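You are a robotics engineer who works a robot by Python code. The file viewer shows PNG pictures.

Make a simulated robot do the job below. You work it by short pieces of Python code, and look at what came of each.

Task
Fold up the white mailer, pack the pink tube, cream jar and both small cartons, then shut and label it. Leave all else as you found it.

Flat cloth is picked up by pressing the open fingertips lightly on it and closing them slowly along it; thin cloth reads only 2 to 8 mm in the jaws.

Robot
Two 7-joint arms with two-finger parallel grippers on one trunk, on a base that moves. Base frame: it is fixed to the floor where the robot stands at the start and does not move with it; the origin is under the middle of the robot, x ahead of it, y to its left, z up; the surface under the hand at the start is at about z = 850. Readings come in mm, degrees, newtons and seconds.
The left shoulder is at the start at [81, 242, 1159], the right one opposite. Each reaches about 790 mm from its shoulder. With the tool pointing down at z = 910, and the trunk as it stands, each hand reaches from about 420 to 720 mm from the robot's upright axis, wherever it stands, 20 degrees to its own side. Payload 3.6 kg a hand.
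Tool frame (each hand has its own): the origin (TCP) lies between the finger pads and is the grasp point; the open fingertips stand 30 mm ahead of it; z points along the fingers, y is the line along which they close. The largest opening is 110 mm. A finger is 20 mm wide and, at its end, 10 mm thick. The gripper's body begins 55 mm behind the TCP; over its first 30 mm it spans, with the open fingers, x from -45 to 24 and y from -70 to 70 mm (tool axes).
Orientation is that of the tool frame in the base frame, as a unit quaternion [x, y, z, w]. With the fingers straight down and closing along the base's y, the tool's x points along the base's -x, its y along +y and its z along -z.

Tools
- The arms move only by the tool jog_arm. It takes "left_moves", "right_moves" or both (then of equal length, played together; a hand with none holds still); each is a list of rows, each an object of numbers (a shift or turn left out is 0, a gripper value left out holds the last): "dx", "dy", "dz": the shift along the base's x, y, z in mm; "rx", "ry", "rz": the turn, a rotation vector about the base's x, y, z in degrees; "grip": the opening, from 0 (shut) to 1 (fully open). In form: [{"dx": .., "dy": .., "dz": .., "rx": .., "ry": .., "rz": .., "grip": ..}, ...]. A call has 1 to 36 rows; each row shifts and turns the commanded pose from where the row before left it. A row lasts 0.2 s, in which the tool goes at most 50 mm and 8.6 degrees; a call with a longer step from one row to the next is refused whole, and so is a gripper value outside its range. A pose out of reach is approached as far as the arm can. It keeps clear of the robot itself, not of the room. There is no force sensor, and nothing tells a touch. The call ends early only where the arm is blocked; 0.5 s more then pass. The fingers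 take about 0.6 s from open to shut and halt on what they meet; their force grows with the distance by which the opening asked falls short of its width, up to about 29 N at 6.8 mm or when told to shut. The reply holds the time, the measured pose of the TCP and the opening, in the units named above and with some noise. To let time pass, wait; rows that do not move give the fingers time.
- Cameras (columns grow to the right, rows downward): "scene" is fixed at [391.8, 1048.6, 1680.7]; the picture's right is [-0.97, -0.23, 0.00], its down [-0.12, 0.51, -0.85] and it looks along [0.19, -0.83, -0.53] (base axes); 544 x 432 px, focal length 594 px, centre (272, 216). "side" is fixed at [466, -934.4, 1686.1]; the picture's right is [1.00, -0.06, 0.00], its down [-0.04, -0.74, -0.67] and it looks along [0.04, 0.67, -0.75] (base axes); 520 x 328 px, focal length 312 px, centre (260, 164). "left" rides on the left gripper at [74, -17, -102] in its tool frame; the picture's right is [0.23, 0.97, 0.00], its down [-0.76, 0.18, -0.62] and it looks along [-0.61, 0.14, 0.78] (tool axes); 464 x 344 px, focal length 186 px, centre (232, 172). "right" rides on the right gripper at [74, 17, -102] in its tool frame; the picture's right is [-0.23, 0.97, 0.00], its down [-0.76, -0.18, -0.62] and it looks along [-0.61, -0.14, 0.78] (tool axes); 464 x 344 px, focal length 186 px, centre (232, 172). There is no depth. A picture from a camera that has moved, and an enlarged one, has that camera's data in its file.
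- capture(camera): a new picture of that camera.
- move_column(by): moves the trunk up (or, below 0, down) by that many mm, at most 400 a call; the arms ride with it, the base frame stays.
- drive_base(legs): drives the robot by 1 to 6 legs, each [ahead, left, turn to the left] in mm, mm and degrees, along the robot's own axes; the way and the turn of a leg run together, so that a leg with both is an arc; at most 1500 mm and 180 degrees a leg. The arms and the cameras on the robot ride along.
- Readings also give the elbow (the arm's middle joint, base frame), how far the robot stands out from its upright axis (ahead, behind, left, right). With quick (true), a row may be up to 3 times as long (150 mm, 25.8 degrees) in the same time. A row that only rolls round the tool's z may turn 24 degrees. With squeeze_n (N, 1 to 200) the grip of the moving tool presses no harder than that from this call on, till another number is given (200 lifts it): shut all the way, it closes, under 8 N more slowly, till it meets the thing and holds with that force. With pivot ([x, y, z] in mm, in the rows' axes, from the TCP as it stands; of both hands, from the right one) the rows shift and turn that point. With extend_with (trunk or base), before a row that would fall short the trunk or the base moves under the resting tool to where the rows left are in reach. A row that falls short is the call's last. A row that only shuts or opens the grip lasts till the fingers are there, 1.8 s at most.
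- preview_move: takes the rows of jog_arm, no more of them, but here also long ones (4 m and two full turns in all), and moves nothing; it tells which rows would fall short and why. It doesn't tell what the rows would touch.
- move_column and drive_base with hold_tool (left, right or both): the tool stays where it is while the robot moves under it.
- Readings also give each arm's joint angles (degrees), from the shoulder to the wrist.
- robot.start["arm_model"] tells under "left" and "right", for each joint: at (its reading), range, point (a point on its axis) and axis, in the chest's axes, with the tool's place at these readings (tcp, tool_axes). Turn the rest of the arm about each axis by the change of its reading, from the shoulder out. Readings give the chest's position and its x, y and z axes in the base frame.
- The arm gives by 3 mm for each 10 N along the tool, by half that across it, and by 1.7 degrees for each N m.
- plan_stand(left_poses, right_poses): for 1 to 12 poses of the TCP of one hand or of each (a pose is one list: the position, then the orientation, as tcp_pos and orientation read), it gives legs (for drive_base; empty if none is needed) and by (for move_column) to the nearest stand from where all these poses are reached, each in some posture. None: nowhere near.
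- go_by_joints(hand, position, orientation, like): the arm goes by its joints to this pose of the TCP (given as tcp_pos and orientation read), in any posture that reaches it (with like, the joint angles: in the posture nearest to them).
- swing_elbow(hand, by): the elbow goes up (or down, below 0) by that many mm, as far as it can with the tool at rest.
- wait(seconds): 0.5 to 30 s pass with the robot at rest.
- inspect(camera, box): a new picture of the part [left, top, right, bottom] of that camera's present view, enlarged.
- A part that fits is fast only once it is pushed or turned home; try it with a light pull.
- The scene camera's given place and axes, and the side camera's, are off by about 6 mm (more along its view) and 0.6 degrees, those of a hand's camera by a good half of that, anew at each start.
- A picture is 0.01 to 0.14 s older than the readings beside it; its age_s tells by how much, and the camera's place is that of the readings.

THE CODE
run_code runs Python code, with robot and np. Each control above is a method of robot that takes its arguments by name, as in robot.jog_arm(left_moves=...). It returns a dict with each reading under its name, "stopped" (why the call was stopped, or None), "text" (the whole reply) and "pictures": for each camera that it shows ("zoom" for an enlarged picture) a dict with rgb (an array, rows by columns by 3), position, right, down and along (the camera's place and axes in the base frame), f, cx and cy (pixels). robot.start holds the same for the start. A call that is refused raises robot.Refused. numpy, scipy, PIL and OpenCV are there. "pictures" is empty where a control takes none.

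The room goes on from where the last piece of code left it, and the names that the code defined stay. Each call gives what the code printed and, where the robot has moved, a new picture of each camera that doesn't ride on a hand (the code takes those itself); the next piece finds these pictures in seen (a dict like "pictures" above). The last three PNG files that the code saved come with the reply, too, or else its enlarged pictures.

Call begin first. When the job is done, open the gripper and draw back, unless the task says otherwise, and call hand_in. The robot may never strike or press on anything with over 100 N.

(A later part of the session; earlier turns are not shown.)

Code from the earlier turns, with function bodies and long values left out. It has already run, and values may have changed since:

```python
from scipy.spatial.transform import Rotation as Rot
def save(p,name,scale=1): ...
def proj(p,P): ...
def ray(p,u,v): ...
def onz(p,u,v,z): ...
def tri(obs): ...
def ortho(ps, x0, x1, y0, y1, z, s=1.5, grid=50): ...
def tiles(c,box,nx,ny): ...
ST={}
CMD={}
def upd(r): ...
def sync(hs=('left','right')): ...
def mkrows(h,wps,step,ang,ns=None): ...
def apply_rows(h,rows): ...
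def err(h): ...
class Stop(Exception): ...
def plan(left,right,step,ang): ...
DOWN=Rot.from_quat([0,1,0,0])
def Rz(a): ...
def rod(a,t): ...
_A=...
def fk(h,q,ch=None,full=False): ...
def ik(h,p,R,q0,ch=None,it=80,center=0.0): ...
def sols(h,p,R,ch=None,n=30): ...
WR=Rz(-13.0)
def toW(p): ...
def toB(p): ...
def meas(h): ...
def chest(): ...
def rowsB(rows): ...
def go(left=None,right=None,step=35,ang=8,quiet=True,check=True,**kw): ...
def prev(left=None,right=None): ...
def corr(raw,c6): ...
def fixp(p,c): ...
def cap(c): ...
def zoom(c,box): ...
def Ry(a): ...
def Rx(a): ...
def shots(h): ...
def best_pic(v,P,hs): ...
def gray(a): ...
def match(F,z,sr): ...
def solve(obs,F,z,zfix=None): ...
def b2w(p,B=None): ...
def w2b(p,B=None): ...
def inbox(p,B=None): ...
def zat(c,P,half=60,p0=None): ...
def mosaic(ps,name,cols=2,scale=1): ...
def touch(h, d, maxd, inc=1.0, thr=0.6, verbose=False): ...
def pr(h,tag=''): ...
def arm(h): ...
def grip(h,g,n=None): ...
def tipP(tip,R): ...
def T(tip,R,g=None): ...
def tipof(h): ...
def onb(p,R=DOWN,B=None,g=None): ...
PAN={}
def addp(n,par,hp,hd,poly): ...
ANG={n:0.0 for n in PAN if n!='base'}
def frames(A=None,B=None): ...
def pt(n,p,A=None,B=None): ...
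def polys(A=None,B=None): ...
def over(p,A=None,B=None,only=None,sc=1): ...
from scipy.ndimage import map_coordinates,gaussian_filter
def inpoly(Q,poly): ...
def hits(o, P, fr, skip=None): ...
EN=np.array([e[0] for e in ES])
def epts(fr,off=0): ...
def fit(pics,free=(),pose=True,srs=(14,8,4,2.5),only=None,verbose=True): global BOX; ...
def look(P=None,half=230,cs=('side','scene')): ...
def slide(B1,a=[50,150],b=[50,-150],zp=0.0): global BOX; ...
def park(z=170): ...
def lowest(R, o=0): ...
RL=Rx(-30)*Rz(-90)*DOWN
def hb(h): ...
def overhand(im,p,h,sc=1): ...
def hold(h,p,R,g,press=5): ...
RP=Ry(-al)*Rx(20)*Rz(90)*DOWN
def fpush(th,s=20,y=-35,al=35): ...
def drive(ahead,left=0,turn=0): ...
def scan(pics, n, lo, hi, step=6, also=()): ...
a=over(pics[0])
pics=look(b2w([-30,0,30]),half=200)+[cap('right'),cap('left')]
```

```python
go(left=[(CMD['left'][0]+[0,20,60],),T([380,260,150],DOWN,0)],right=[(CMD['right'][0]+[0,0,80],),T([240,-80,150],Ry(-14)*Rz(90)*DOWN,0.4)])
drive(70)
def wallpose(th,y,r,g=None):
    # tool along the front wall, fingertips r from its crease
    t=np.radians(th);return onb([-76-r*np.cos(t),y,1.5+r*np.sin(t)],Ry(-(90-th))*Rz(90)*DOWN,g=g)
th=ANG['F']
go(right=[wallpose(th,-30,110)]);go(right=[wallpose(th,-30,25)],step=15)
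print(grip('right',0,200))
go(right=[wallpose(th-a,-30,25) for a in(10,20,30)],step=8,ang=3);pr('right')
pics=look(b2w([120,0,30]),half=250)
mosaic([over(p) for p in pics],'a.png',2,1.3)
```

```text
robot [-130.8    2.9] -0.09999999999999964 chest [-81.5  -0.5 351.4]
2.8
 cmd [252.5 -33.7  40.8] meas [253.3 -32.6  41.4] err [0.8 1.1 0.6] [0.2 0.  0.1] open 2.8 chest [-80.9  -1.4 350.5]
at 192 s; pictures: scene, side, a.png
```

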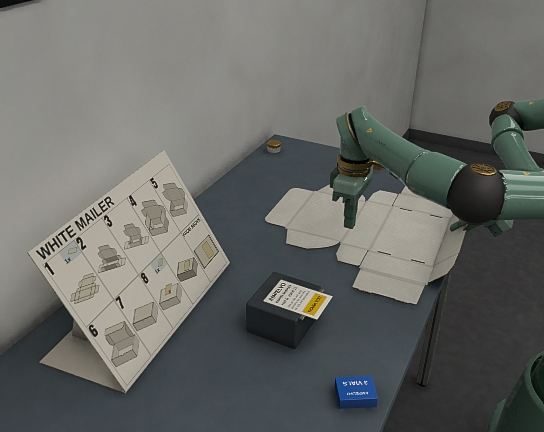

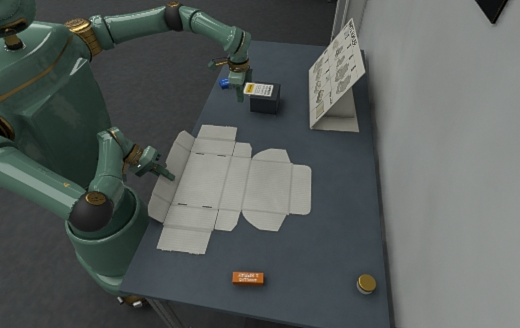

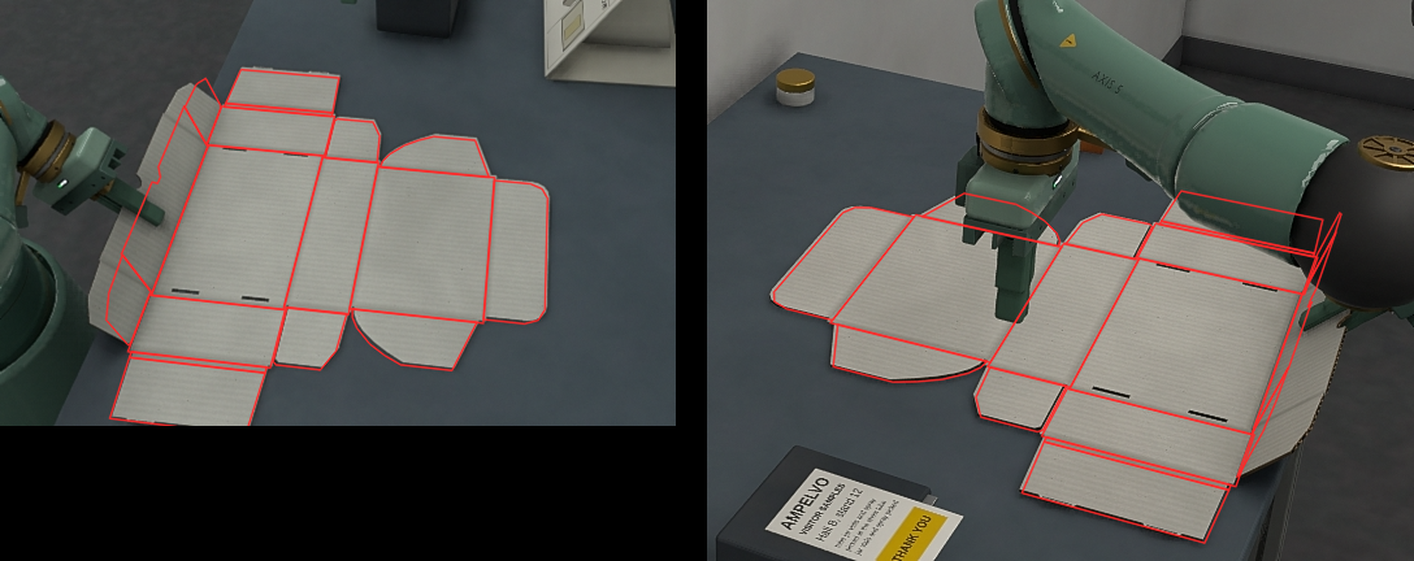

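```python
go(right=[wallpose(th-a,-30,25) for a in(20,10,0)],step=8,ang=3)
grip('right',0.35)
go(right=[wallpose(th,-30,120),T([300,-260,160],DOWN,0)])
pics=look(half=250);fit(pics,['F'])
drive(100,-330)
OR=np.array([583.8,-317.2]);aO=7.3
for tl in(0,15,25):
    Rg=Rz(aO)*Ry(-tl)*DOWN
    print(tl,prev(left=[T([OR[0],OR[1],100],Rg),T([OR[0],OR[1],6],Rg)]))
def planstand(h,poses):
    r=robot.plan_stand(**{h+'_poses':[[float(a) for a in np.r_[toB(p),(WR*R).as_quat()]] for p,R,*_ in poses]});return r['text']
for tl in(30,45,60):
    print(tl,planstand('right',[T([890,-283,12],Ry(-tl)*DOWN)]))
p=zat('side',[300,-400,0],250)
save(ortho([cap('side'),p],150,960,-500,0,0,1),'a.png')
```

```text
BOX [368.1   1.4   2.1] n 453 med 0.03 {'F': (70.9, 46)}
robot [ -29.6 -333.8] 0.0 chest [  18.8 -333.9  349.7]
0 every row is in reach
15 every row is in reach
25 every row is in reach
30 legs: [[75.0, 150.0, 0.0], [0.0, 0.0, 60.0]]
by: -100.0
45 legs: [[75.0, 150.0, 0.0], [0.0, 0.0, 30.0]]
by: -100.0
60 legs: [[75.0, 150.0, 0.0], [0.0, 0.0, 30.0]]
by: -100.0
at 201 s; pictures: scene, side, a.png
```

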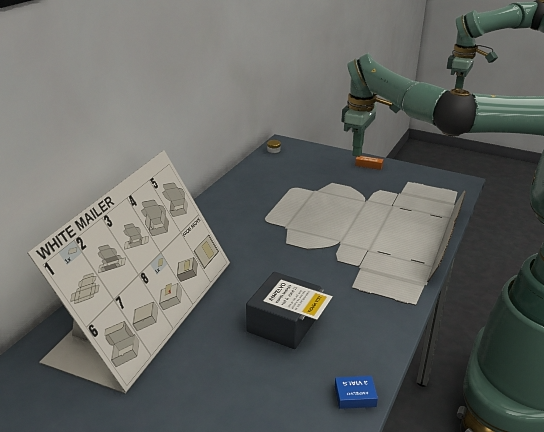

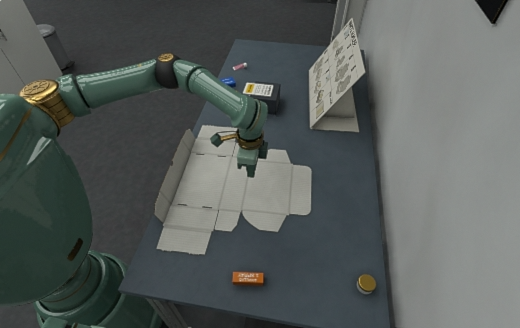

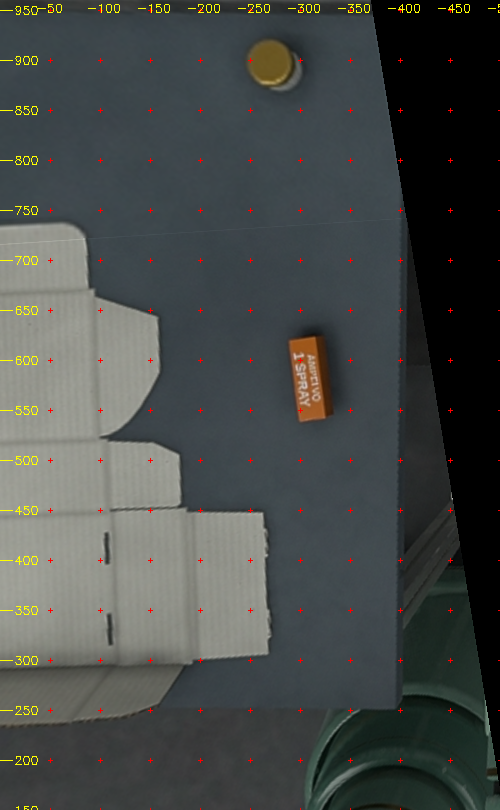

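```python
Rg=Rz(aO)*DOWN
go(left=[T([OR[0]-30,OR[1],110],Rg,0.55),T([OR[0],OR[1],45],Rg)])
a=cap('left')
go(left=[T([OR[0],OR[1],6],Rg)],step=12);pr('left')
print(grip('left',0,14))
go(left=[T([OR[0]-20,OR[1],70],Rg),T([480,-60,140],DOWN)])
drive(0,250)
go(left=[T([520,280,100],DOWN),T([520,280,20],DOWN)]);go(left=[T([520,280,6.5],DOWN)],step=5);pr('left')
grip('left',0.5);go(left=[T([520,280,110],DOWN),T([400,280,160],DOWN)]);grip('left',0,200)
ORANGE=[520,280,0]
```

```text
cmd [ 583.8 -317.2   36. ] meas [ 584.5 -318.5   36.6] err [ 0.7 -1.3  0.6] [-0.   0.1 -0.1] open 61.0 chest [  18.8 -336.3  348.3]
25.2
robot [-35.3 -84.9] 0.0 chest [ 19.2 -83.8 347. ]
 cmd [520.  280.   36.5] meas [518.4 277.2  36.5] err [-1.6 -2.8 -0. ] [0.1 0.1 0. ] open 25.2 chest [ 19.4 -87.3 347.3]
at 219 s; pictures: scene, side
```

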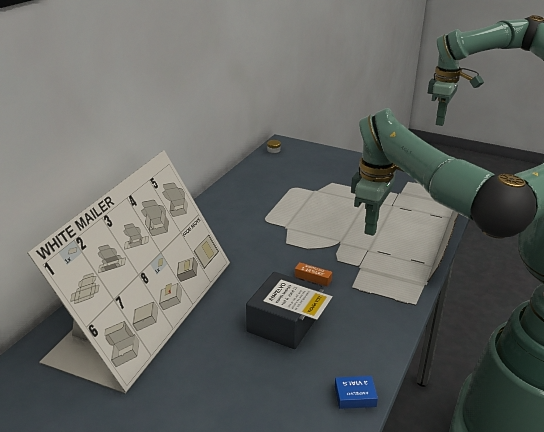

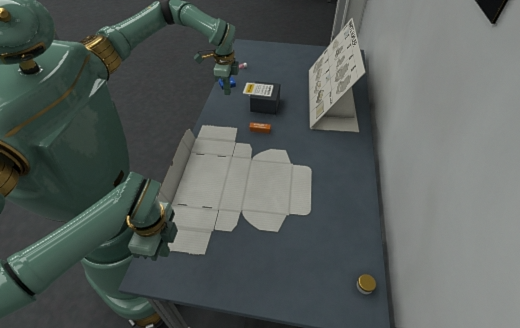

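```python
th=ANG['F']
go(right=[T([300,-120,160],Rz(60)*DOWN,0.35),wallpose(th,-25,120)]);go(right=[wallpose(th,-25,25)],step=15)
print(grip('right',0,200))
go(right=[wallpose(a,-25,25) for a in(80,90,100,110,120,130,141)]+[(None,)]*3,step=10,ang=5);pr('right')
ANG['F']=140;pics=look(half=250);fit(pics,['F']);a=over(pics[0])
go(right=[wallpose(a,-25,25) for a in(130,120,110,100,90)],step=10,ang=5)
grip('right',0.4)
ANG['F']=90;pics=look(half=250)+[cap('right')];fit(pics,['F'])
mosaic([a,over(pics[0])],'a.png')
```

```text
Traceback (most recent call last):
  File "code34", line 2, in <module>
    go(right=[T([300,-120,160],Rz(60)*DOWN,0.35),wallpose(th,-25,120)]);go(right=[wallpose(th,-25,25)],step=15)
    ~~^^^^^^^^^^^^^^^^^^^^^^^^^^^^^^^^^^^^^^^^^^^^^^^^^^^^^^^^^^^^^^^^^
  File "code8", line 21, in go
    if not t.startswith('every row is in reach'): raise Stop('PREVIEW '+t)
                                                  ^^^^^^^^^^^^^^^^^^^^^^^^
Stop: PREVIEW right hand would fall short: row 13 (row 13: the arm would meet the robot's body; short by 22.0 mm and 7.0 degrees; the last pose is in reach with the trunk moved by 200.0 mm; with extend_with the robot looks for a place from which the rows are in reach)
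at 219 s; pictures: scene, side
```

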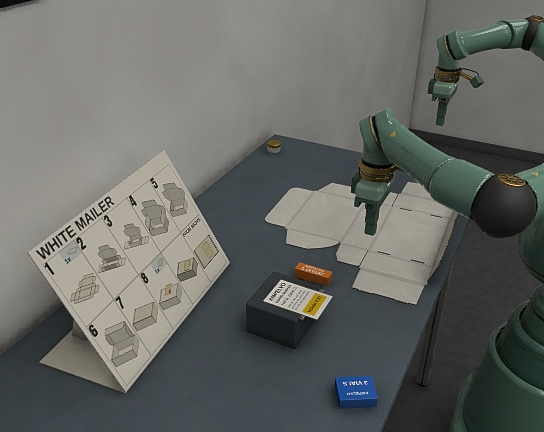

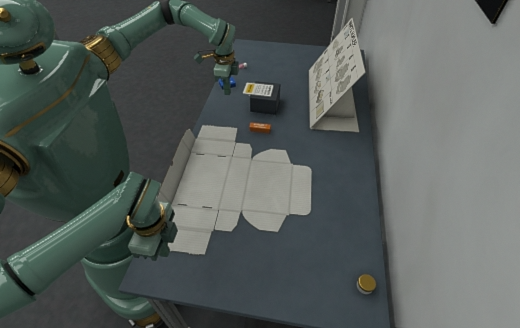

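```python
go(right=[T([320,-120,140],Rz(60)*DOWN,0.65),wallpose(90,-25,100)]);go(right=[wallpose(90,-25,25)],step=15)
go(right=[(None,None,g) for g in(0.5,0.35,0.2,0.1)]);print(grip('right',0,200))
go(right=[wallpose(a,-25,25) for a in(100,110,120,130,141)]+[(None,)]*3,step=10,ang=5);pr('right')
ANG['F']=140;pics=look(half=250);fit(pics,['F']);a=over(pics[0])
go(right=[wallpose(a,-25,25) for a in(130,120,110,100,90)],step=10,ang=5)
grip('right',0.5)
ANG['F']=90;pics=look(half=250)+[cap('right')];fit(pics,['F'])
mosaic([a,over(pics[0])],'a.png')
```

```text
2.5
 cmd [335.8 -24.7  36.1] meas [336.9 -25.8  36.9] err [ 1.1 -1.   0.8] [ 0.3 -1.   0.1] open 2.5 chest [ 19.5 -86.4 348.2]
BOX [372.5   1.4   2.1] n 525 med 0.21 {'F': (138.8, 73)}
BOX [375.1  -0.    2. ] n 549 med 0.18 {'F': (89.8, 104)}
at 233 s; pictures: scene, side, a.png
```

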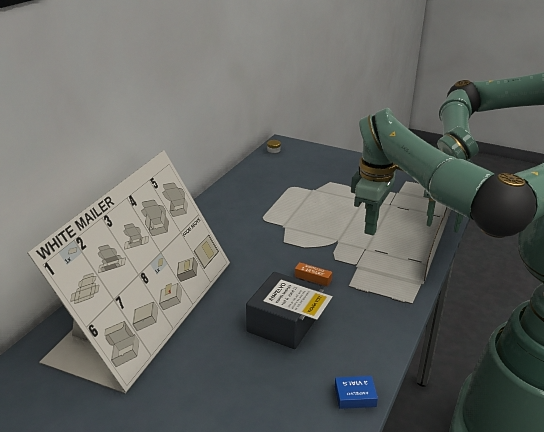

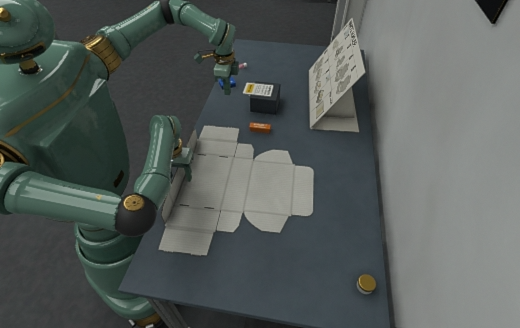

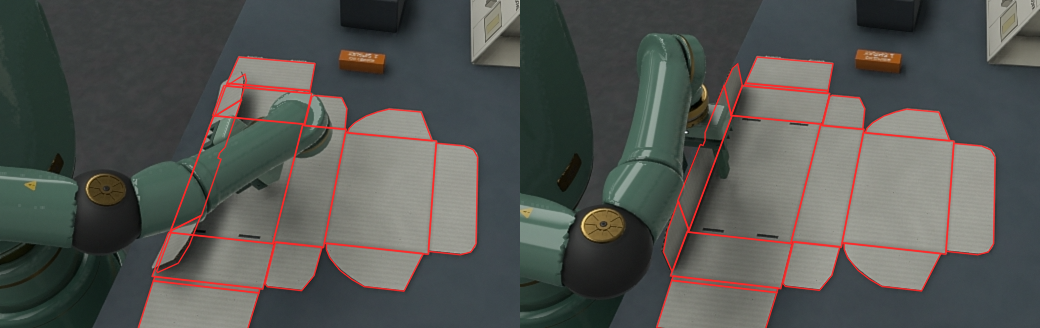

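```python
fit(pics,['F','eFL','eFR'])
go(right=[wallpose(90,-25,25)]);print(grip('right',0,200))
B1=[352,-66,0];BOX=B1
go(right=[wallpose(90,-25,25)],step=12)
rel=CMD['right'][0].copy()
drive(-10,-255)
BOX=[352+CMD['right'][0][0]-rel[0],-66+CMD['right'][0][1]-rel[1],0];print(BOX)
pics=look(half=250);fit(pics,['F'])
ANG['oR']=-8;fit(pics,['F','oR','iR'])
mosaic([over(p) for p in pics],'a.png')
```

```text
BOX [375.1   0.1   1.9] n 543 med 0.17 {'F': (90.1, 104), 'eFL': (-1.4, 29), 'eFR': (-1.6, 14)}
2.6
robot [ -40.  -346.4] -0.09999999999999964 chest [  10.7 -343.8  345.6]
[np.float64(343.18080289585237), np.float64(-323.22231198463953), 0]
BOX [ 343.6 -321.4    0.4] n 397 med 0.03 {'F': (90.2, 57)}
BOX [ 343.8 -321.3    0.4] n 395 med 0.04 {'F': (90.2, 57), 'oR': (0.0, 2), 'iR': (-8.8, 11)}
at 238 s; pictures: scene, side, a.png
```

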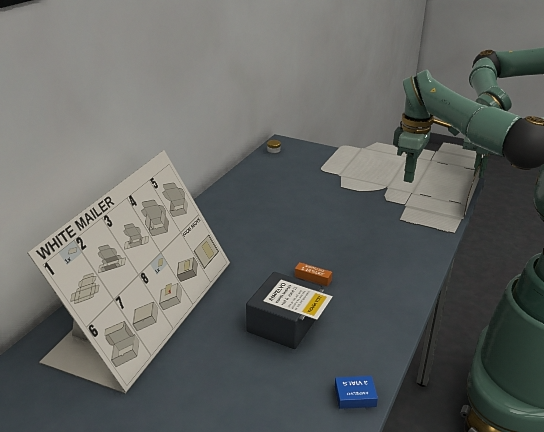

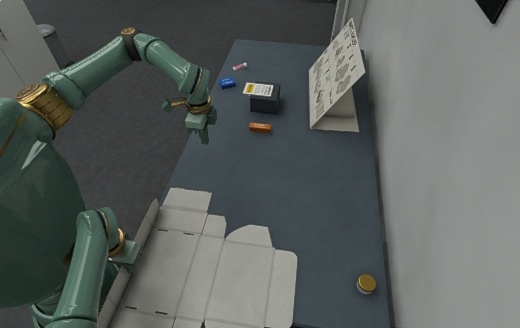

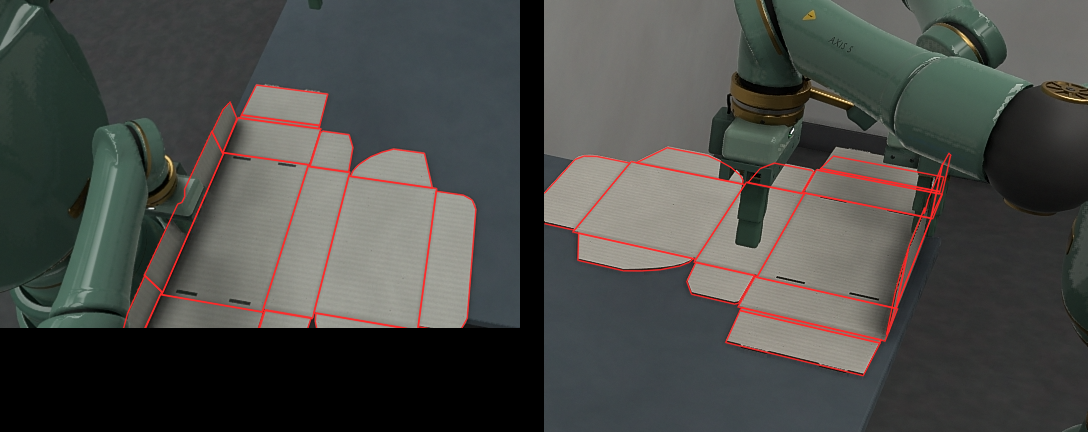

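```python
ANG['oR']=0;ANG['iR']=0
grip('right',0.35);go(right=[wallpose(90,-25,110),T([380,-520,150],Rz(90)*DOWN,0)])
go(left=[T([400,-100,190],DOWN)],right=[T([400,-600,200],Rz(90)*DOWN)])
upd(robot.move_column(by=-70));sync();print(chest()[0],CMD['left'][0],CMD['right'][0])
def Rzx(z,x):
    z=np.array(z,float);z/=np.linalg.norm(z);x=np.array(x,float);x=x-z*(x@z);x/=np.linalg.norm(x)
    return Rot.from_matrix(np.c_[x,np.cross(z,x),z])
def bpush(th,r=89,y=-88,sk=10,off=0,roll=None):
    t=np.radians(th);u=np.array([np.cos(t),0,np.sin(t)]);n=np.array([-np.sin(t),0,np.cos(t)])
    s=np.radians(sk);z=np.array([0,np.cos(s),0])+n*np.sin(s)
    tr=np.radians(th if roll is None else roll)
    tip=np.array([76,y,1.5])+u*r-n*(11.5+off)
    return onb(tip,Rzx(z,[np.cos(tr),0,np.sin(tr)]))
def simq(h,wps,q=None,n=6):
    q=np.array(ST[h+'_joint angles'] if q is None else q,float);p,R=CMD[h]
    for w in wps:
        rv=(w[1]*R.inv()).as_rotvec()
        for k in range(1,n+1):
            q,e,P=ik(h,p+(w[0]-p)*k/n,Rot.from_rotvec(rv*k/n)*R,q,None,25,0.15)
        p,R=w[0],w[1];print('q',q.round(0),'e',round(e,3),'elbow',P[3].round(0),'wrist',P[5].round(0))
w=[(bpush(0)[0]+[0,-90,130],bpush(0)[1]),(bpush(0)[0]+[0,-130,-30],bpush(0)[1]),bpush(0,off=20)]+[bpush(t) for t in(0,30,60,95)]+[bpush(138,roll=95)]
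simq('right',w);print(prev(right=w))
```

```text
[  32.1 -345.7  282.5] [ 398.9 -101.5  151.4] [ 400.7 -601.4  160.1]
q [  42.   15.    4.   73.  153. -117. -124.] e 0.0 elbow [ 229. -670.   34.] wrist [ 511. -715.   82.]
q [  59.   13.   37.   10.  128. -152. -146.] e 0.011 elbow [ 288. -673.   93.] wrist [ 509. -754.  -76.]
q [ -53.  147.   99.    2.  139. -148. -172.] e 3.254 elbow [ 298. -733.  406.] wrist [ 507. -906.  506.]
q [  19.  147.   99.    2.  116. -108. -172.] e 5.49 elbow [  18. -733.  554.] wrist [  -4. -906.  785.]
q [ 148.  147.   84.    2.   93.  -98. -172.] e 6.172 elbow [-144. -733.   82.] wrist [-305. -906.  -85.]
q [ 137.  147.   64.    2.   69.  -98. -172.] e 5.777 elbow [-173. -736.  117.] wrist [-349. -907.  -35.]
q [ 124.  147.  100.    2.  105.  -75. -172.] e 6.131 elbow [-208. -733.  180.] wrist [-426. -906.  103.]
q [ 170.  147.  108.    2.  114. -124. -172.] e 5.038 elbow [ -41. -734.   18.] wrist [-132. -907. -196.]
right hand would fall short: row 7 (row 7: joint 6, 7 at its end (1 is at the shoulder); short by 3.0 mm and 3.0 degrees; another posture of the arm reaches the last pose; with extend_with the robot looks for a place from which the rows are in reach)
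at 243 s; pictures: scene, side
```

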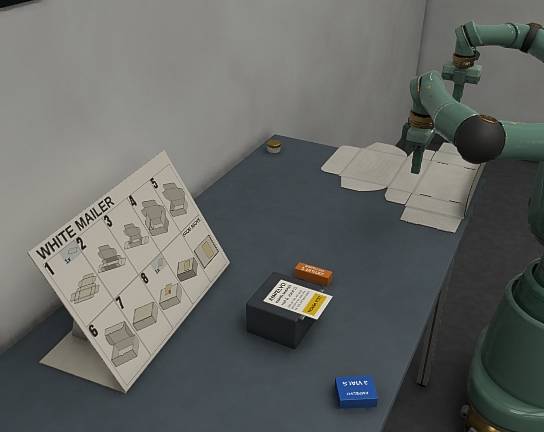

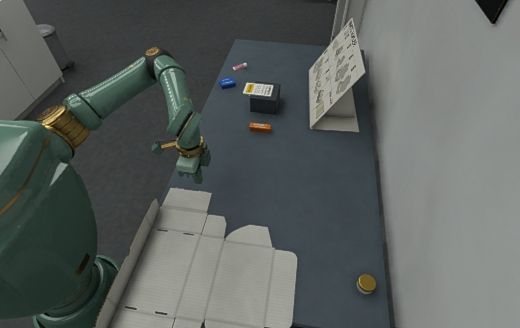

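```python
def track(h,wps,q,n=4):
    rg=_A[h][5];out=[];p,R=wps[0][:2]
    for w in wps:
        rv=(w[1]*R.inv()).as_rotvec()
        for k in range(1,n+1):
            q,e,P=ik(h,p+(w[0]-p)*k/n,Rot.from_rotvec(rv*k/n)*R,q,None,20,0.1)
        p,R=w[0],w[1];out.append((q,e,P,np.min(np.minimum(q-rg[:,0],rg[:,1]-q))))
    return out
def options(h,wps,n=14):
    for q,m,el in sols(h,wps[0][0],wps[0][1],None,n):
        o=track(h,wps,q)
        if max(a[1] for a in o)<0.01: print('  q0',o[0][0].round(0),'q1',o[-1][0].round(0),'marg',round(min(a[3] for a in o)),'elb',o[0][2][3].round(0),o[-1][2][3].round(0))
for r0 in(0,180):
    print('roll',r0);options('right',[bpush(t,roll=r0+t) for t in(0,30,60,95)])
print('roll const 90');options('right',[bpush(t,roll=90) for t in(0,30,60,95,138)])
arm('right')
```

```text
roll 0
  q0 [ 51.  24. -53.  52. -53.  90. -49.] q1 [  46.   39.  -43.   94.  -65.   78. -110.] marg 47 elb [ 253. -694.   64.] [ 214. -770.   83.]
  q0 [  78.   26. -118.   52. -119.  -92.  158.] q1 [  99.   45. -122.   94. -142.  -67.   63.] marg 14 elb [ 312. -701.  148.] [ 288. -791.  254.]
roll 180
  q0 [ 64.  29. -86.  52. -21.  87. 118.] q1 [ 61.  47. -66.  94. -43.  68.  60.] marg 50 elb [ 282. -711.  106.] [ 235. -797.  136.]
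  q0 [  75.   27. -111.   52. -126.  -90.  -20.] q1 [  98.   46. -119.   94. -145.  -66. -115.] marg 19 elb [ 306. -705.  139.] [ 286. -793.  249.]
roll const 90
  q0 [  46.   19.  -37.   52.  -70.   95. -135.] q1 [ 33.  46. -37. 112. -73.  68. -94.] marg 32 elb [ 242. -675.   46.] [ 159. -799.   74.]
  q0 [  75.   27. -112.   52. -126.  -91.   70.] q1 [ 105.   52. -131.  112. -146.  -49.   54.] marg 16 elb [ 306. -705.  140.] [ 263. -818.  274.]
  q0 [  41.    4.    0.   52.  142. -116.  121.] q1 [ 27.  38. -25. 112. 139. -78. 133.] marg 14 elb [ 231. -610.   23.] [ 144. -769.   41.]
right q [ 110.1   58.3  -86.5  118.8  140.4 -120.6   12.5] elbow [ 239.3 -835.1  308.2]
at 243 s; pictures: none, as the robot has not moved
```

```python
def byj(h,pose,like):
    q,e,P=ik(h,pose[0],pose[1],like,None,80,0.1)
    r=upd(robot.go_by_joints(hand=h,position=[float(a) for a in toB(pose[0])],orientation=[float(a) for a in (WR*pose[1]).as_quat()],like=[float(a) for a in q]));sync([h]);arm(h)
    if r['stopped']: print(r['text'])
go(right=[T([400,-720,190],Rz(90)*DOWN)])
p0,R0,_=bpush(0)
byj('right',(p0+[-30,-160,200],R0),[60,40,-70,80,-60,80,-50])
go(left=[onb([0,110,110],RL,g=0.55)]);hold('left',[0,45],RL,0.55,6);pr('left');arm('left')
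go(right=[(p0+[0,-130,100],R0),(p0+[0,-120,-22],R0)],step=25);arm('right')
pics=look(half=250)+[cap('right')];fit(pics,['F'])
mosaic([over(p) for p in pics]+[over(cap('left'))],'a.png')
```

```text
Traceback (most recent call last):
  File "code39", line 7, in <module>
    byj('right',(p0+[-30,-160,200],R0),[60,40,-70,80,-60,80,-50])
    ~~~^^^^^^^^^^^^^^^^^^^^^^^^^^^^^^^^^^^^^^^^^^^^^^^^^^^^^^^^^^
  File "code39", line 3, in byj
    r=upd(robot.go_by_joints(hand=h,position=[float(a) for a in toB(pose[0])],orientation=[float(a) for a in (WR*pose[1]).as_quat()],like=[float(a) for a in q]));sync([h]);arm(h)
          ~~~~~~~~~~~~~~~~~~^^^^^^^^^^^^^^^^^^^^^^^^^^^^^^^^^^^^^^^^^^^^^^^^^^^^^^^^^^^^^^^^^^^^^^^^^^^^^^^^^^^^^^^^^^^^^^^^^^^^^^^^^^^^^^^^^^^^^^^^^^^^^^^^^^^^
Refused: it found no way there; nothing moved
at 244 s; pictures: scene, side
```

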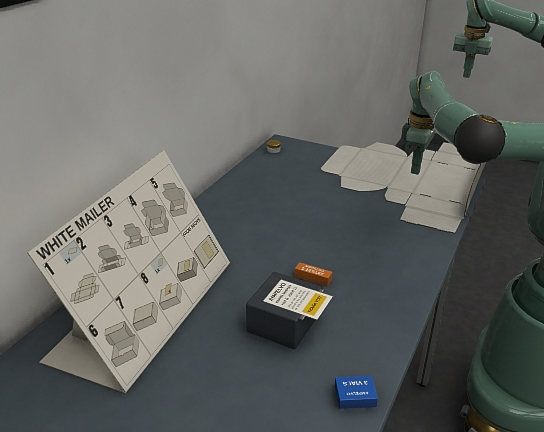

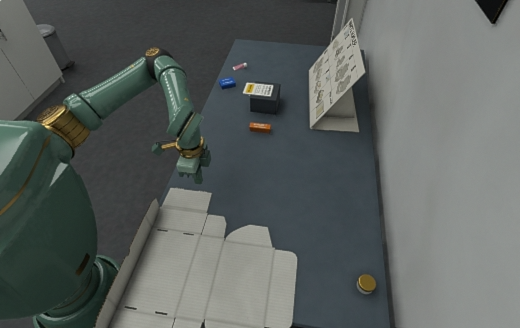

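```python
pT=(p0+[-30,-160,200],R0)
qT,e,P=ik('right',pT[0],pT[1],[60,40,-70,80,-60,80,-50],None,80,0.1);print(qT,e)
qn=np.array(ST['right_joint angles']);print(qn)
qa=np.r_[(qn[:4]+qT[:4])/2+[8,0,0,0],110,-35,20];qb=np.r_[qa[:4],-40,30,-30]
path=[qn,(qn+qa)/2,qa,qb,qT]
for a,b in zip(path[:-1],path[1:]):
    for t in(0.5,1):
        x,X,P,W=fk('right',a+(b-a)*t,None,True);print((x+X[:,2]*30).round(0),P[3].round(0),P[5].round(0))
```

```text
[ 60.8  59.5 -53.9  82.7 -33.6  87.9 -31.6] 1.7321078772160173e-08
[ 118.4   72.   -85.5  109.8  153.6 -136.2    1.1]
[ 446. -668.  192.] [ 180. -872.  310.] [ 413. -727.  401.]
[ 510. -629.  214.] [ 189. -868.  301.] [ 429. -733.  390.]
[ 577. -613.  256.] [ 198. -864.  290.] [ 444. -739.  377.]
[ 632. -621.  313.] [ 205. -861.  278.] [ 458. -747.  362.]
[ 644. -646.  421.] [ 205. -861.  278.] [ 458. -747.  362.]
[ 594. -574.  370.] [ 205. -861.  278.] [ 458. -747.  362.]
[ 549. -554.  252.] [ 211. -853.  228.] [ 484. -764.  264.]
[ 479. -568.  190.] [ 199. -844.  175.] [ 481. -785.  152.]
at 244 s; pictures: none, as the robot has not moved
```

```python
def hop(h,q):
    x,X=fk(h,q)
    r=upd(robot.go_by_joints(hand=h,position=[float(a) for a in toB(x)],orientation=[float(a) for a in (WR*Rot.from_matrix(X)).as_quat()],like=[float(a) for a in q]));sync([h]);arm(h)
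    if r['stopped']: raise Stop(r['text'])
for q in(qa,qb,qT): hop('right',q)
go(left=[onb([0,110,110],RL,g=0.55)]);hold('left',[0,45],RL,0.55,6);pr('left');arm('left')
go(right=[(p0+[0,-130,100],R0),(p0+[0,-120,-22],R0)],step=25);arm('right')
pics=look(half=250)+[cap('right')];fit(pics,['F'])
mosaic([over(p) for p in pics]+[over(cap('left'))],'a.png')
```

```text
right q [102.   66.2 -74.7  96.2 111.8 -33.5  18.7] elbow [ 204.9 -861.6  286.1]
right q [101.7  66.3 -74.6  96.3 -35.5  29.3 -32.8] elbow [ 201.3 -862.2  282.8]
right q [ 60.6  59.3 -53.8  82.4 -34.   88.  -31.7] elbow [ 197.7 -841.6  173.9]
 cmd [ 343.3 -261.3   28. ] meas [ 345.1 -260.1   33.4] err [1.8 1.1 5.4] [-0.3 -0.1 -0.1] open 60.8 chest [  31.  -344.2  281.9]
left q [ 82.   49.  -85.5 129.3  99.  -70.8   8. ] elbow [263.8 114.3 207.9]
right q [ 59.3  26.4 -65.7  25.2 -56.  122.9 -74. ] elbow [ 277.6 -700.5   94.8]
BOX [ 343.7 -321.8    0.5] n 347 med 0.12 {'F': (90.0, 28)}
at 261 s; pictures: scene, side, a.png
```

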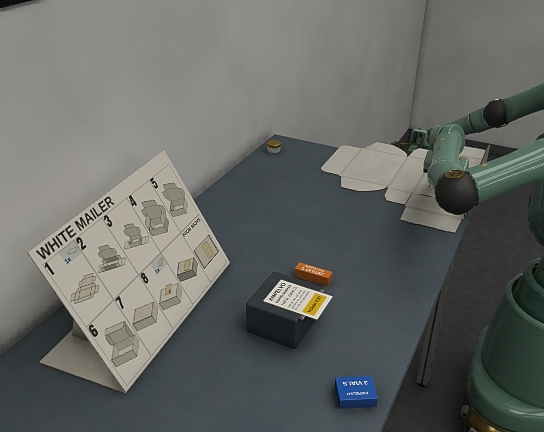

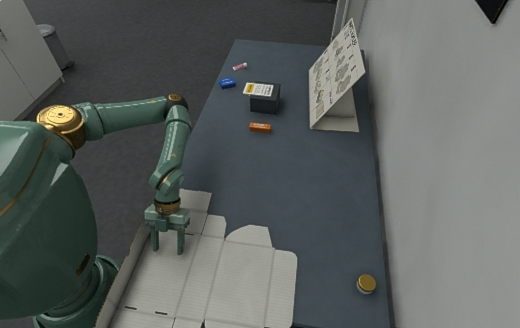

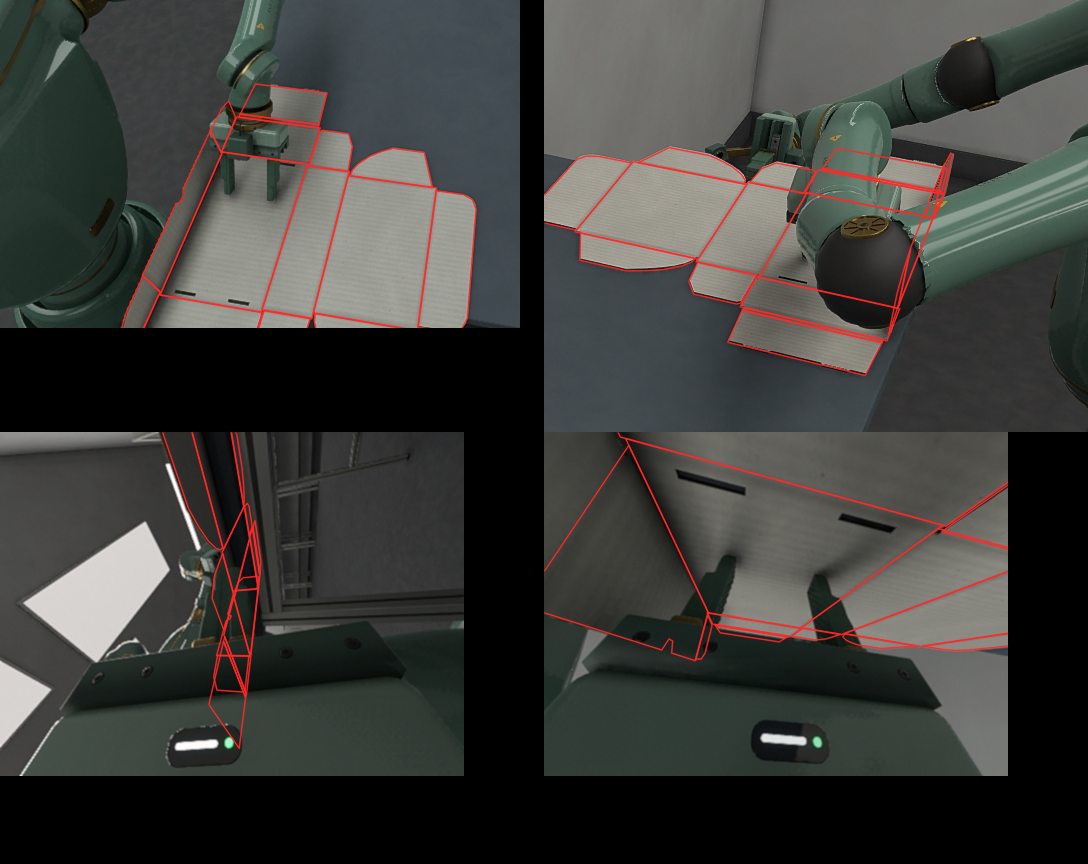

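```python
go(right=[bpush(0,off=12,y=-120),bpush(0,off=10,y=-89)],step=15);pr('right')
go(right=[bpush(0,y=-89),bpush(10,y=-89),bpush(20,y=-87),bpush(30,y=-82),bpush(40,y=-80),bpush(50,y=-80)],step=8,ang=5);pr('right');arm('right')
ANG['B']=55;ANG['lid']=-10
pics=look(b2w([100,0,80]),half=250)+[cap('left')];scan(pics,'B',35,70);scan(pics,'lid',-35,15);fit(pics,['F','B','lid','tuck'])
mosaic([over(p) for p in pics]+[over(cap('right'))],'a.png')
```

```text
cmd [ 509.6 -439.   -25.2] meas [ 510.1 -438.1  -23.8] err [0.5 0.9 1.4] [ 0.2 -0.4  0.3] open 0.2 chest [  31.4 -344.2  281.6]
 cmd [ 490.6 -430.2   58.9] meas [ 491.9 -432.4   58.5] err [ 1.3 -2.3 -0.4] [-0.2 -0.2  0.2] open 0.2 chest [  32.6 -345.8  282.1]
right q [ 54.9  31.2 -52.5  69.4 -55.3  85.8 -84.1] elbow [ 256.8 -724.8   87.5]
BOX [ 344.1 -321.6    0.7] n 390 med 0.09 {'F': (90.3, 27), 'B': (48.7, 0), 'lid': (1.5, 8), 'tuck': (-0.9, 85)}
at 267 s; pictures: scene, side, a.png
```

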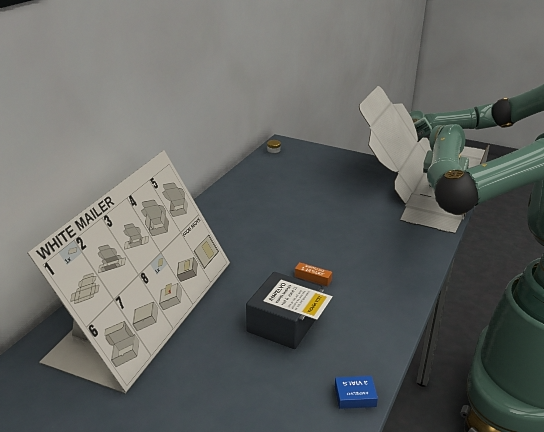

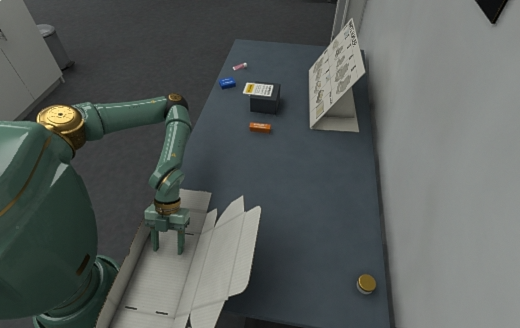

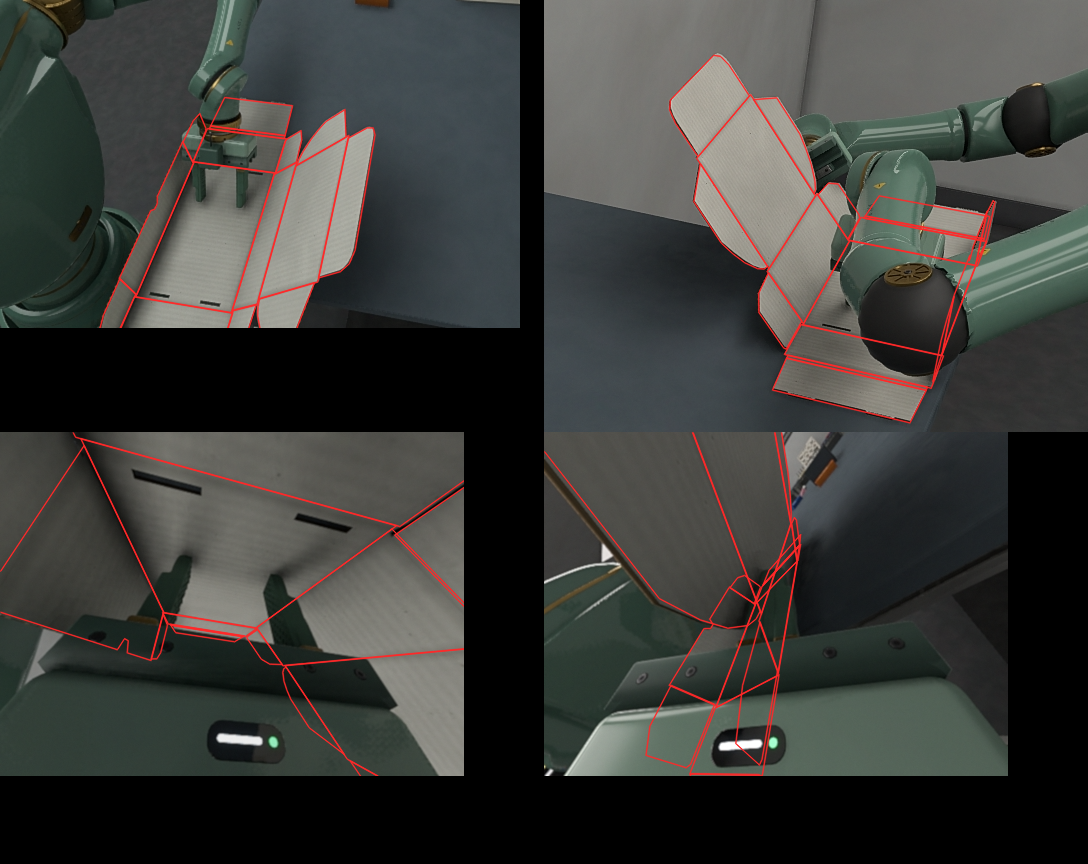

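```python
go(right=[bpush(t,y=-80) for t in(60,70,80,90)],step=8,ang=5);pr('right')
ANG['B']=88
pics=look(b2w([60,0,100]),half=250)+[cap('left')];fit(pics,['F','B','lid','tuck'])
go(right=[bpush(t,y=-80) for t in(80,70,60,50,40)],step=8,ang=5)
pics=look(b2w([100,0,80]),half=250)+[cap('left')];scan(pics,'B',30,70);scan(pics,'lid',-25,15);fit(pics,['F','B','lid','tuck'])
mosaic([over(p) for p in pics[:2]],'a.png')
```

```text
cmd [ 438.2 -430.    90.5] meas [ 439.3 -430.    91.1] err [ 1.1 -0.   0.6] [-0.2 -0.3  0.2] open 0.2 chest [  32.2 -345.7  282.5]
BOX [ 343.  -322.3    0.3] n 387 med 0.44 {'F': (91.4, 22), 'B': (86.9, 23), 'lid': (2.4, 5), 'tuck': (-0.5, 76)}
BOX [ 343.8 -321.9    0.5] n 386 med 0.13 {'F': (90.1, 27), 'B': (46.0, 0), 'lid': (0.9, 9), 'tuck': (-0.4, 86)}
at 271 s; pictures: scene, side, a.png
```

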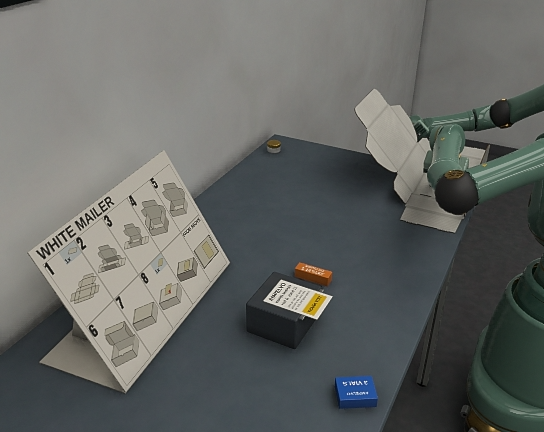

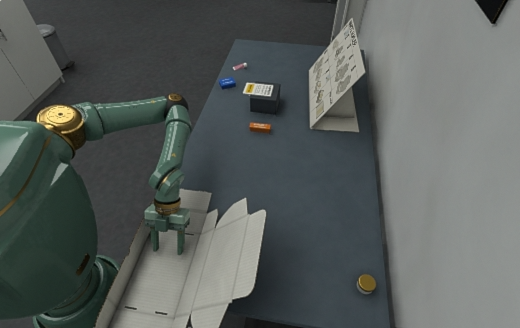

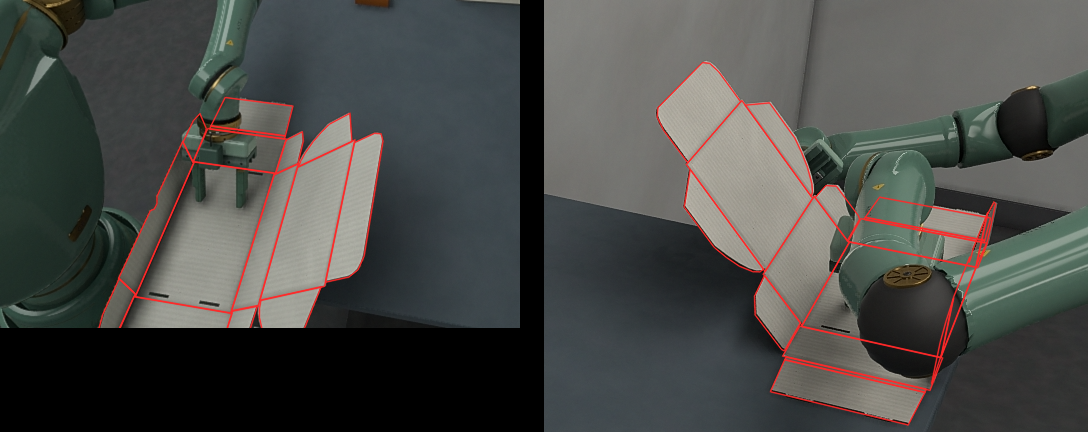

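```python
RL2=Rx(-35)*Rz(-90)*DOWN
go(left=[onb([0,55,40],RL),onb([-10,178,40],RL2,g=0.5),onb([-10,180,18],RL2)])
go(left=[onb([-10,180,3+lowest(RL2)-7],RL2),(None,)],step=6);pr('left');arm('left')
go(right=[bpush(t,y=-86,sk=12) for t in(50,60,70,80,90,100,110,120)],step=8,ang=5);pr('right')
ANG['B']=118
pics=look(b2w([0,0,100]),half=250)+[cap('left')];scan(pics,'B',105,125);fit(pics,['F','B','lid','tuck'])
mosaic([over(p) for p in pics]+[over(cap('right'))],'a.png')
```

```text
cmd [ 332.2 -124.8   26.3] meas [ 333.5 -124.8   32.6] err [ 1.4 -0.   6.3] [-0.1 -0.2  0.1] open 55.3 chest [  31.2 -344.5  282.6]
left q [ 74.4  77.2 -79.9 129.8 116.8 -63.5 -28.9] elbow [141.  193.3 237.9]
 cmd [ 391.6 -436.8   87.4] meas [ 393.7 -437.    89.1] err [ 2.1 -0.2  1.7] [-0.2 -0.1 -0.2] open 0.2 chest [  31.7 -344.2  282. ]
BOX [ 341.4 -322.1   -0.1] n 475 med 0.59 {'F': (92.1, 28), 'B': (116.2, 17), 'lid': (2.7, 3), 'tuck': (-0.7, 70)}
at 279 s; pictures: scene, side, a.png
```

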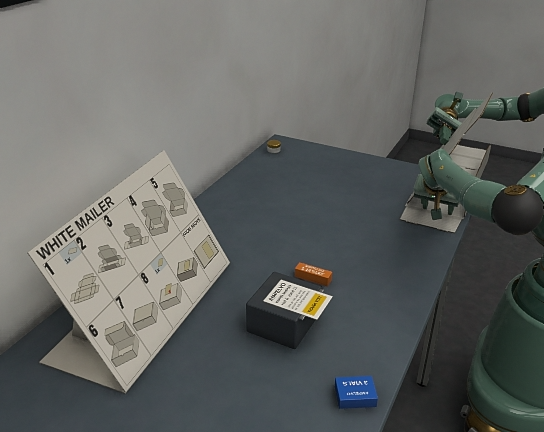

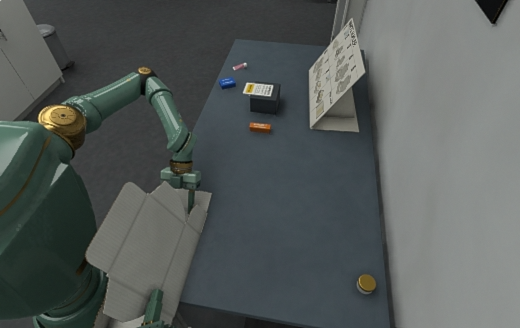

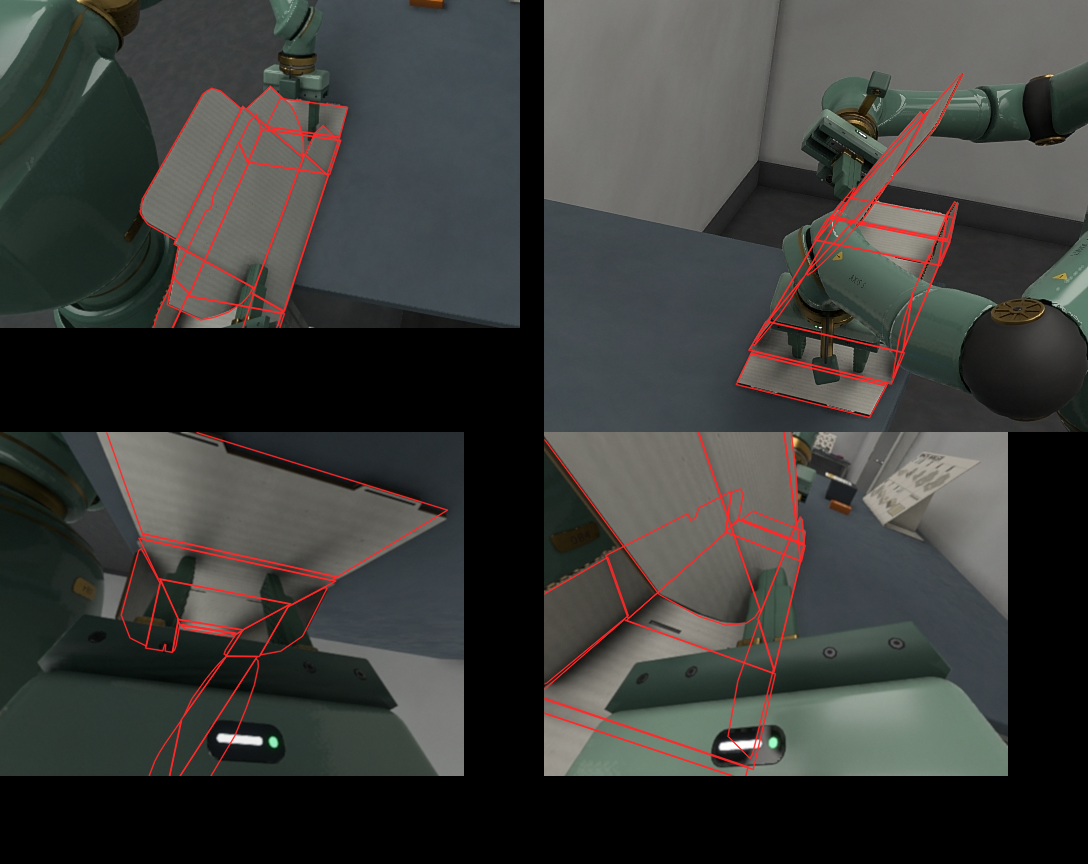

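```python
def sethz(z):
    for n in PAN: PAN[n][1][2]=z
for z in(1.5,2.25,3,3.75):
    sethz(z);print(z,end=' ');fit(pics,['F','B','lid','tuck'],srs=(4,2.5))
sethz(3)
go(right=[bpush(t,y=-86,sk=12) for t in(130,141)]+[(None,)]*3,step=8,ang=5);pr('right')
ANG['B']=138
pics=look(b2w([0,0,100]),half=250)+[cap('left')];scan(pics,'B',125,145);fit(pics,['F','B','lid','tuck'])
go(right=[bpush(t,y=-86,sk=12) for t in(130,120,110,100,90,78)],step=8,ang=5)
pics=look(b2w([50,0,100]),half=250)+[cap('left')];scan(pics,'B',75,110);fit(pics,['F','B','lid','tuck'])
mosaic([over(p) for p in pics[:2]],'a.png')
```

```text
1.5 BOX [ 341.4 -322.1   -0.1] n 476 med 0.6 {'F': (92.1, 29), 'B': (116.2, 17), 'lid': (2.6, 3), 'tuck': (-0.5, 70)}
2.25 BOX [ 341.5 -322.1   -0.1] n 466 med 0.61 {'F': (92.6, 29), 'B': (117.0, 13), 'lid': (1.9, 1), 'tuck': (-0.5, 65)}
3 BOX [ 341.7 -322.    -0.1] n 453 med 0.72 {'F': (92.9, 28), 'B': (117.8, 7), 'lid': (1.0, 2), 'tuck': (-0.5, 64)}
3.75 BOX [ 342.2 -321.8    0. ] n 455 med 0.87 {'F': (93.0, 25), 'B': (119.2, 5), 'lid': (-0.5, 4), 'tuck': (-0.2, 56)}
 cmd [ 360.3 -437.2   71.3] meas [ 361.  -438.2   73.9] err [ 0.7 -1.   2.6] [ 0.1 -0.4 -0. ] open 0.2 chest [  32.  -344.2  281.9]
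BOX [ 341.6 -322.1   -0.2] n 401 med 0.57 {'F': (96.7, 2), 'B': (137.7, 34), 'lid': (5.3, 6), 'tuck': (-2.2, 55)}
BOX [ 340.5 -321.5   -0.4] n 564 med 0.65 {'F': (93.4, 43), 'B': (95.1, 29), 'lid': (2.0, 7), 'tuck': (-0.8, 63)}
at 284 s; pictures: scene, side, a.png
```

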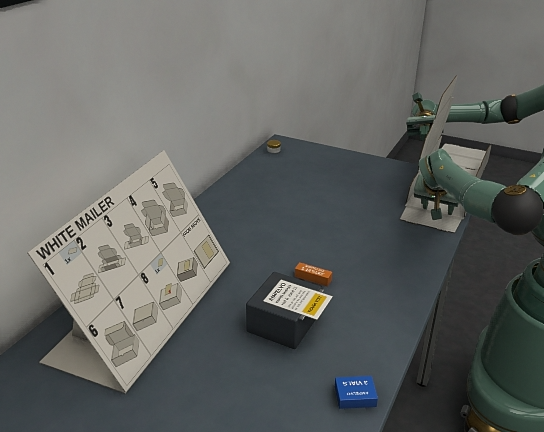

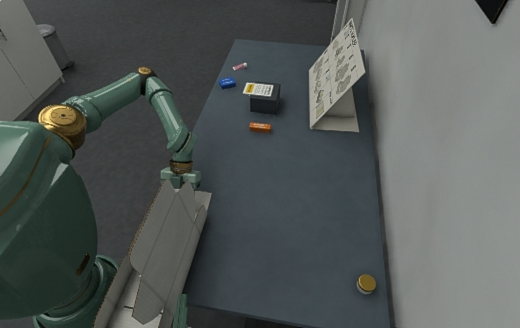

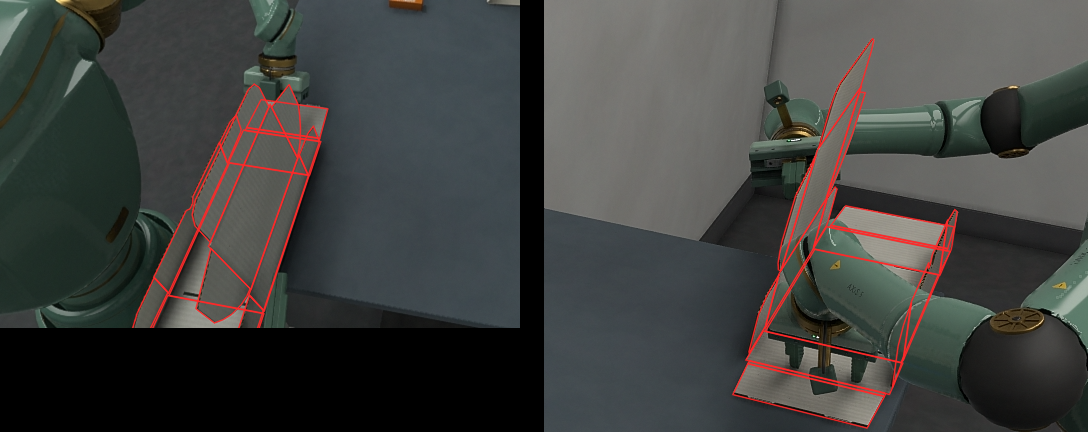

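```python
sethz(1.5);fit(pics,['F','B','lid','tuck'],srs=(4,2.5))
def bpull(th,r=89,y=-86,sk=5,off=0,roll=90):
    t=np.radians(th);u=np.array([np.cos(t),0,np.sin(t)]);n=np.array([-np.sin(t),0,np.cos(t)])
    s=np.radians(sk);z=np.array([0,np.cos(s),0])-n*np.sin(s);tr=np.radians(roll)
    return onb(np.array([76,y,1.5])+u*r+n*(11.5+off),Rzx(z,[np.cos(tr),0,np.sin(tr)]))
go(right=[bpush(78,y=-185,sk=12),bpull(95,r=95,y=-185,off=15),bpull(95,off=15)],step=20);arm('right')
go(right=[bpull(t,roll=t) for t in(95,85,75,64)]+[(None,)]*2,step=8,ang=5)
pics=look(b2w([50,0,100]),half=250)+[cap('left')];scan(pics,'B',55,80);fit(pics,['F','B','lid','tuck'])
go(right=[bpull(t,roll=t) for t in(75,85,95)]+[bpull(95,off=15)],step=8,ang=5)
pics=look(b2w([50,0,100]),half=250)+[cap('left')];scan(pics,'B',75,100);fit(pics,['F','B','lid','tuck'])
mosaic([over(p) for p in pics[:2]],'a.png')
```

```text
BOX [ 340.9 -321.5   -0.3] n 523 med 0.7 {'F': (91.4, 40), 'B': (93.8, 24), 'lid': (3.7, 5), 'tuck': (-1.9, 63)}
right q [ 33.7  52.3 -43.7 115.9 -51.5  44.6 -98.7] elbow [ 151.6 -820.5   92.9]
BOX [ 341.5 -322.3   -0.1] n 537 med 0.36 {'F': (90.2, 45), 'B': (62.7, 0), 'lid': (1.3, 4), 'tuck': (-1.1, 83)}
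BOX [ 341.6 -323.7   -0.2] n 599 med 0.69 {'F': (90.4, 42), 'B': (73.6, 35), 'lid': (4.9, 35), 'tuck': (-3.6, 59)}
at 291 s; pictures: scene, side, a.png
```

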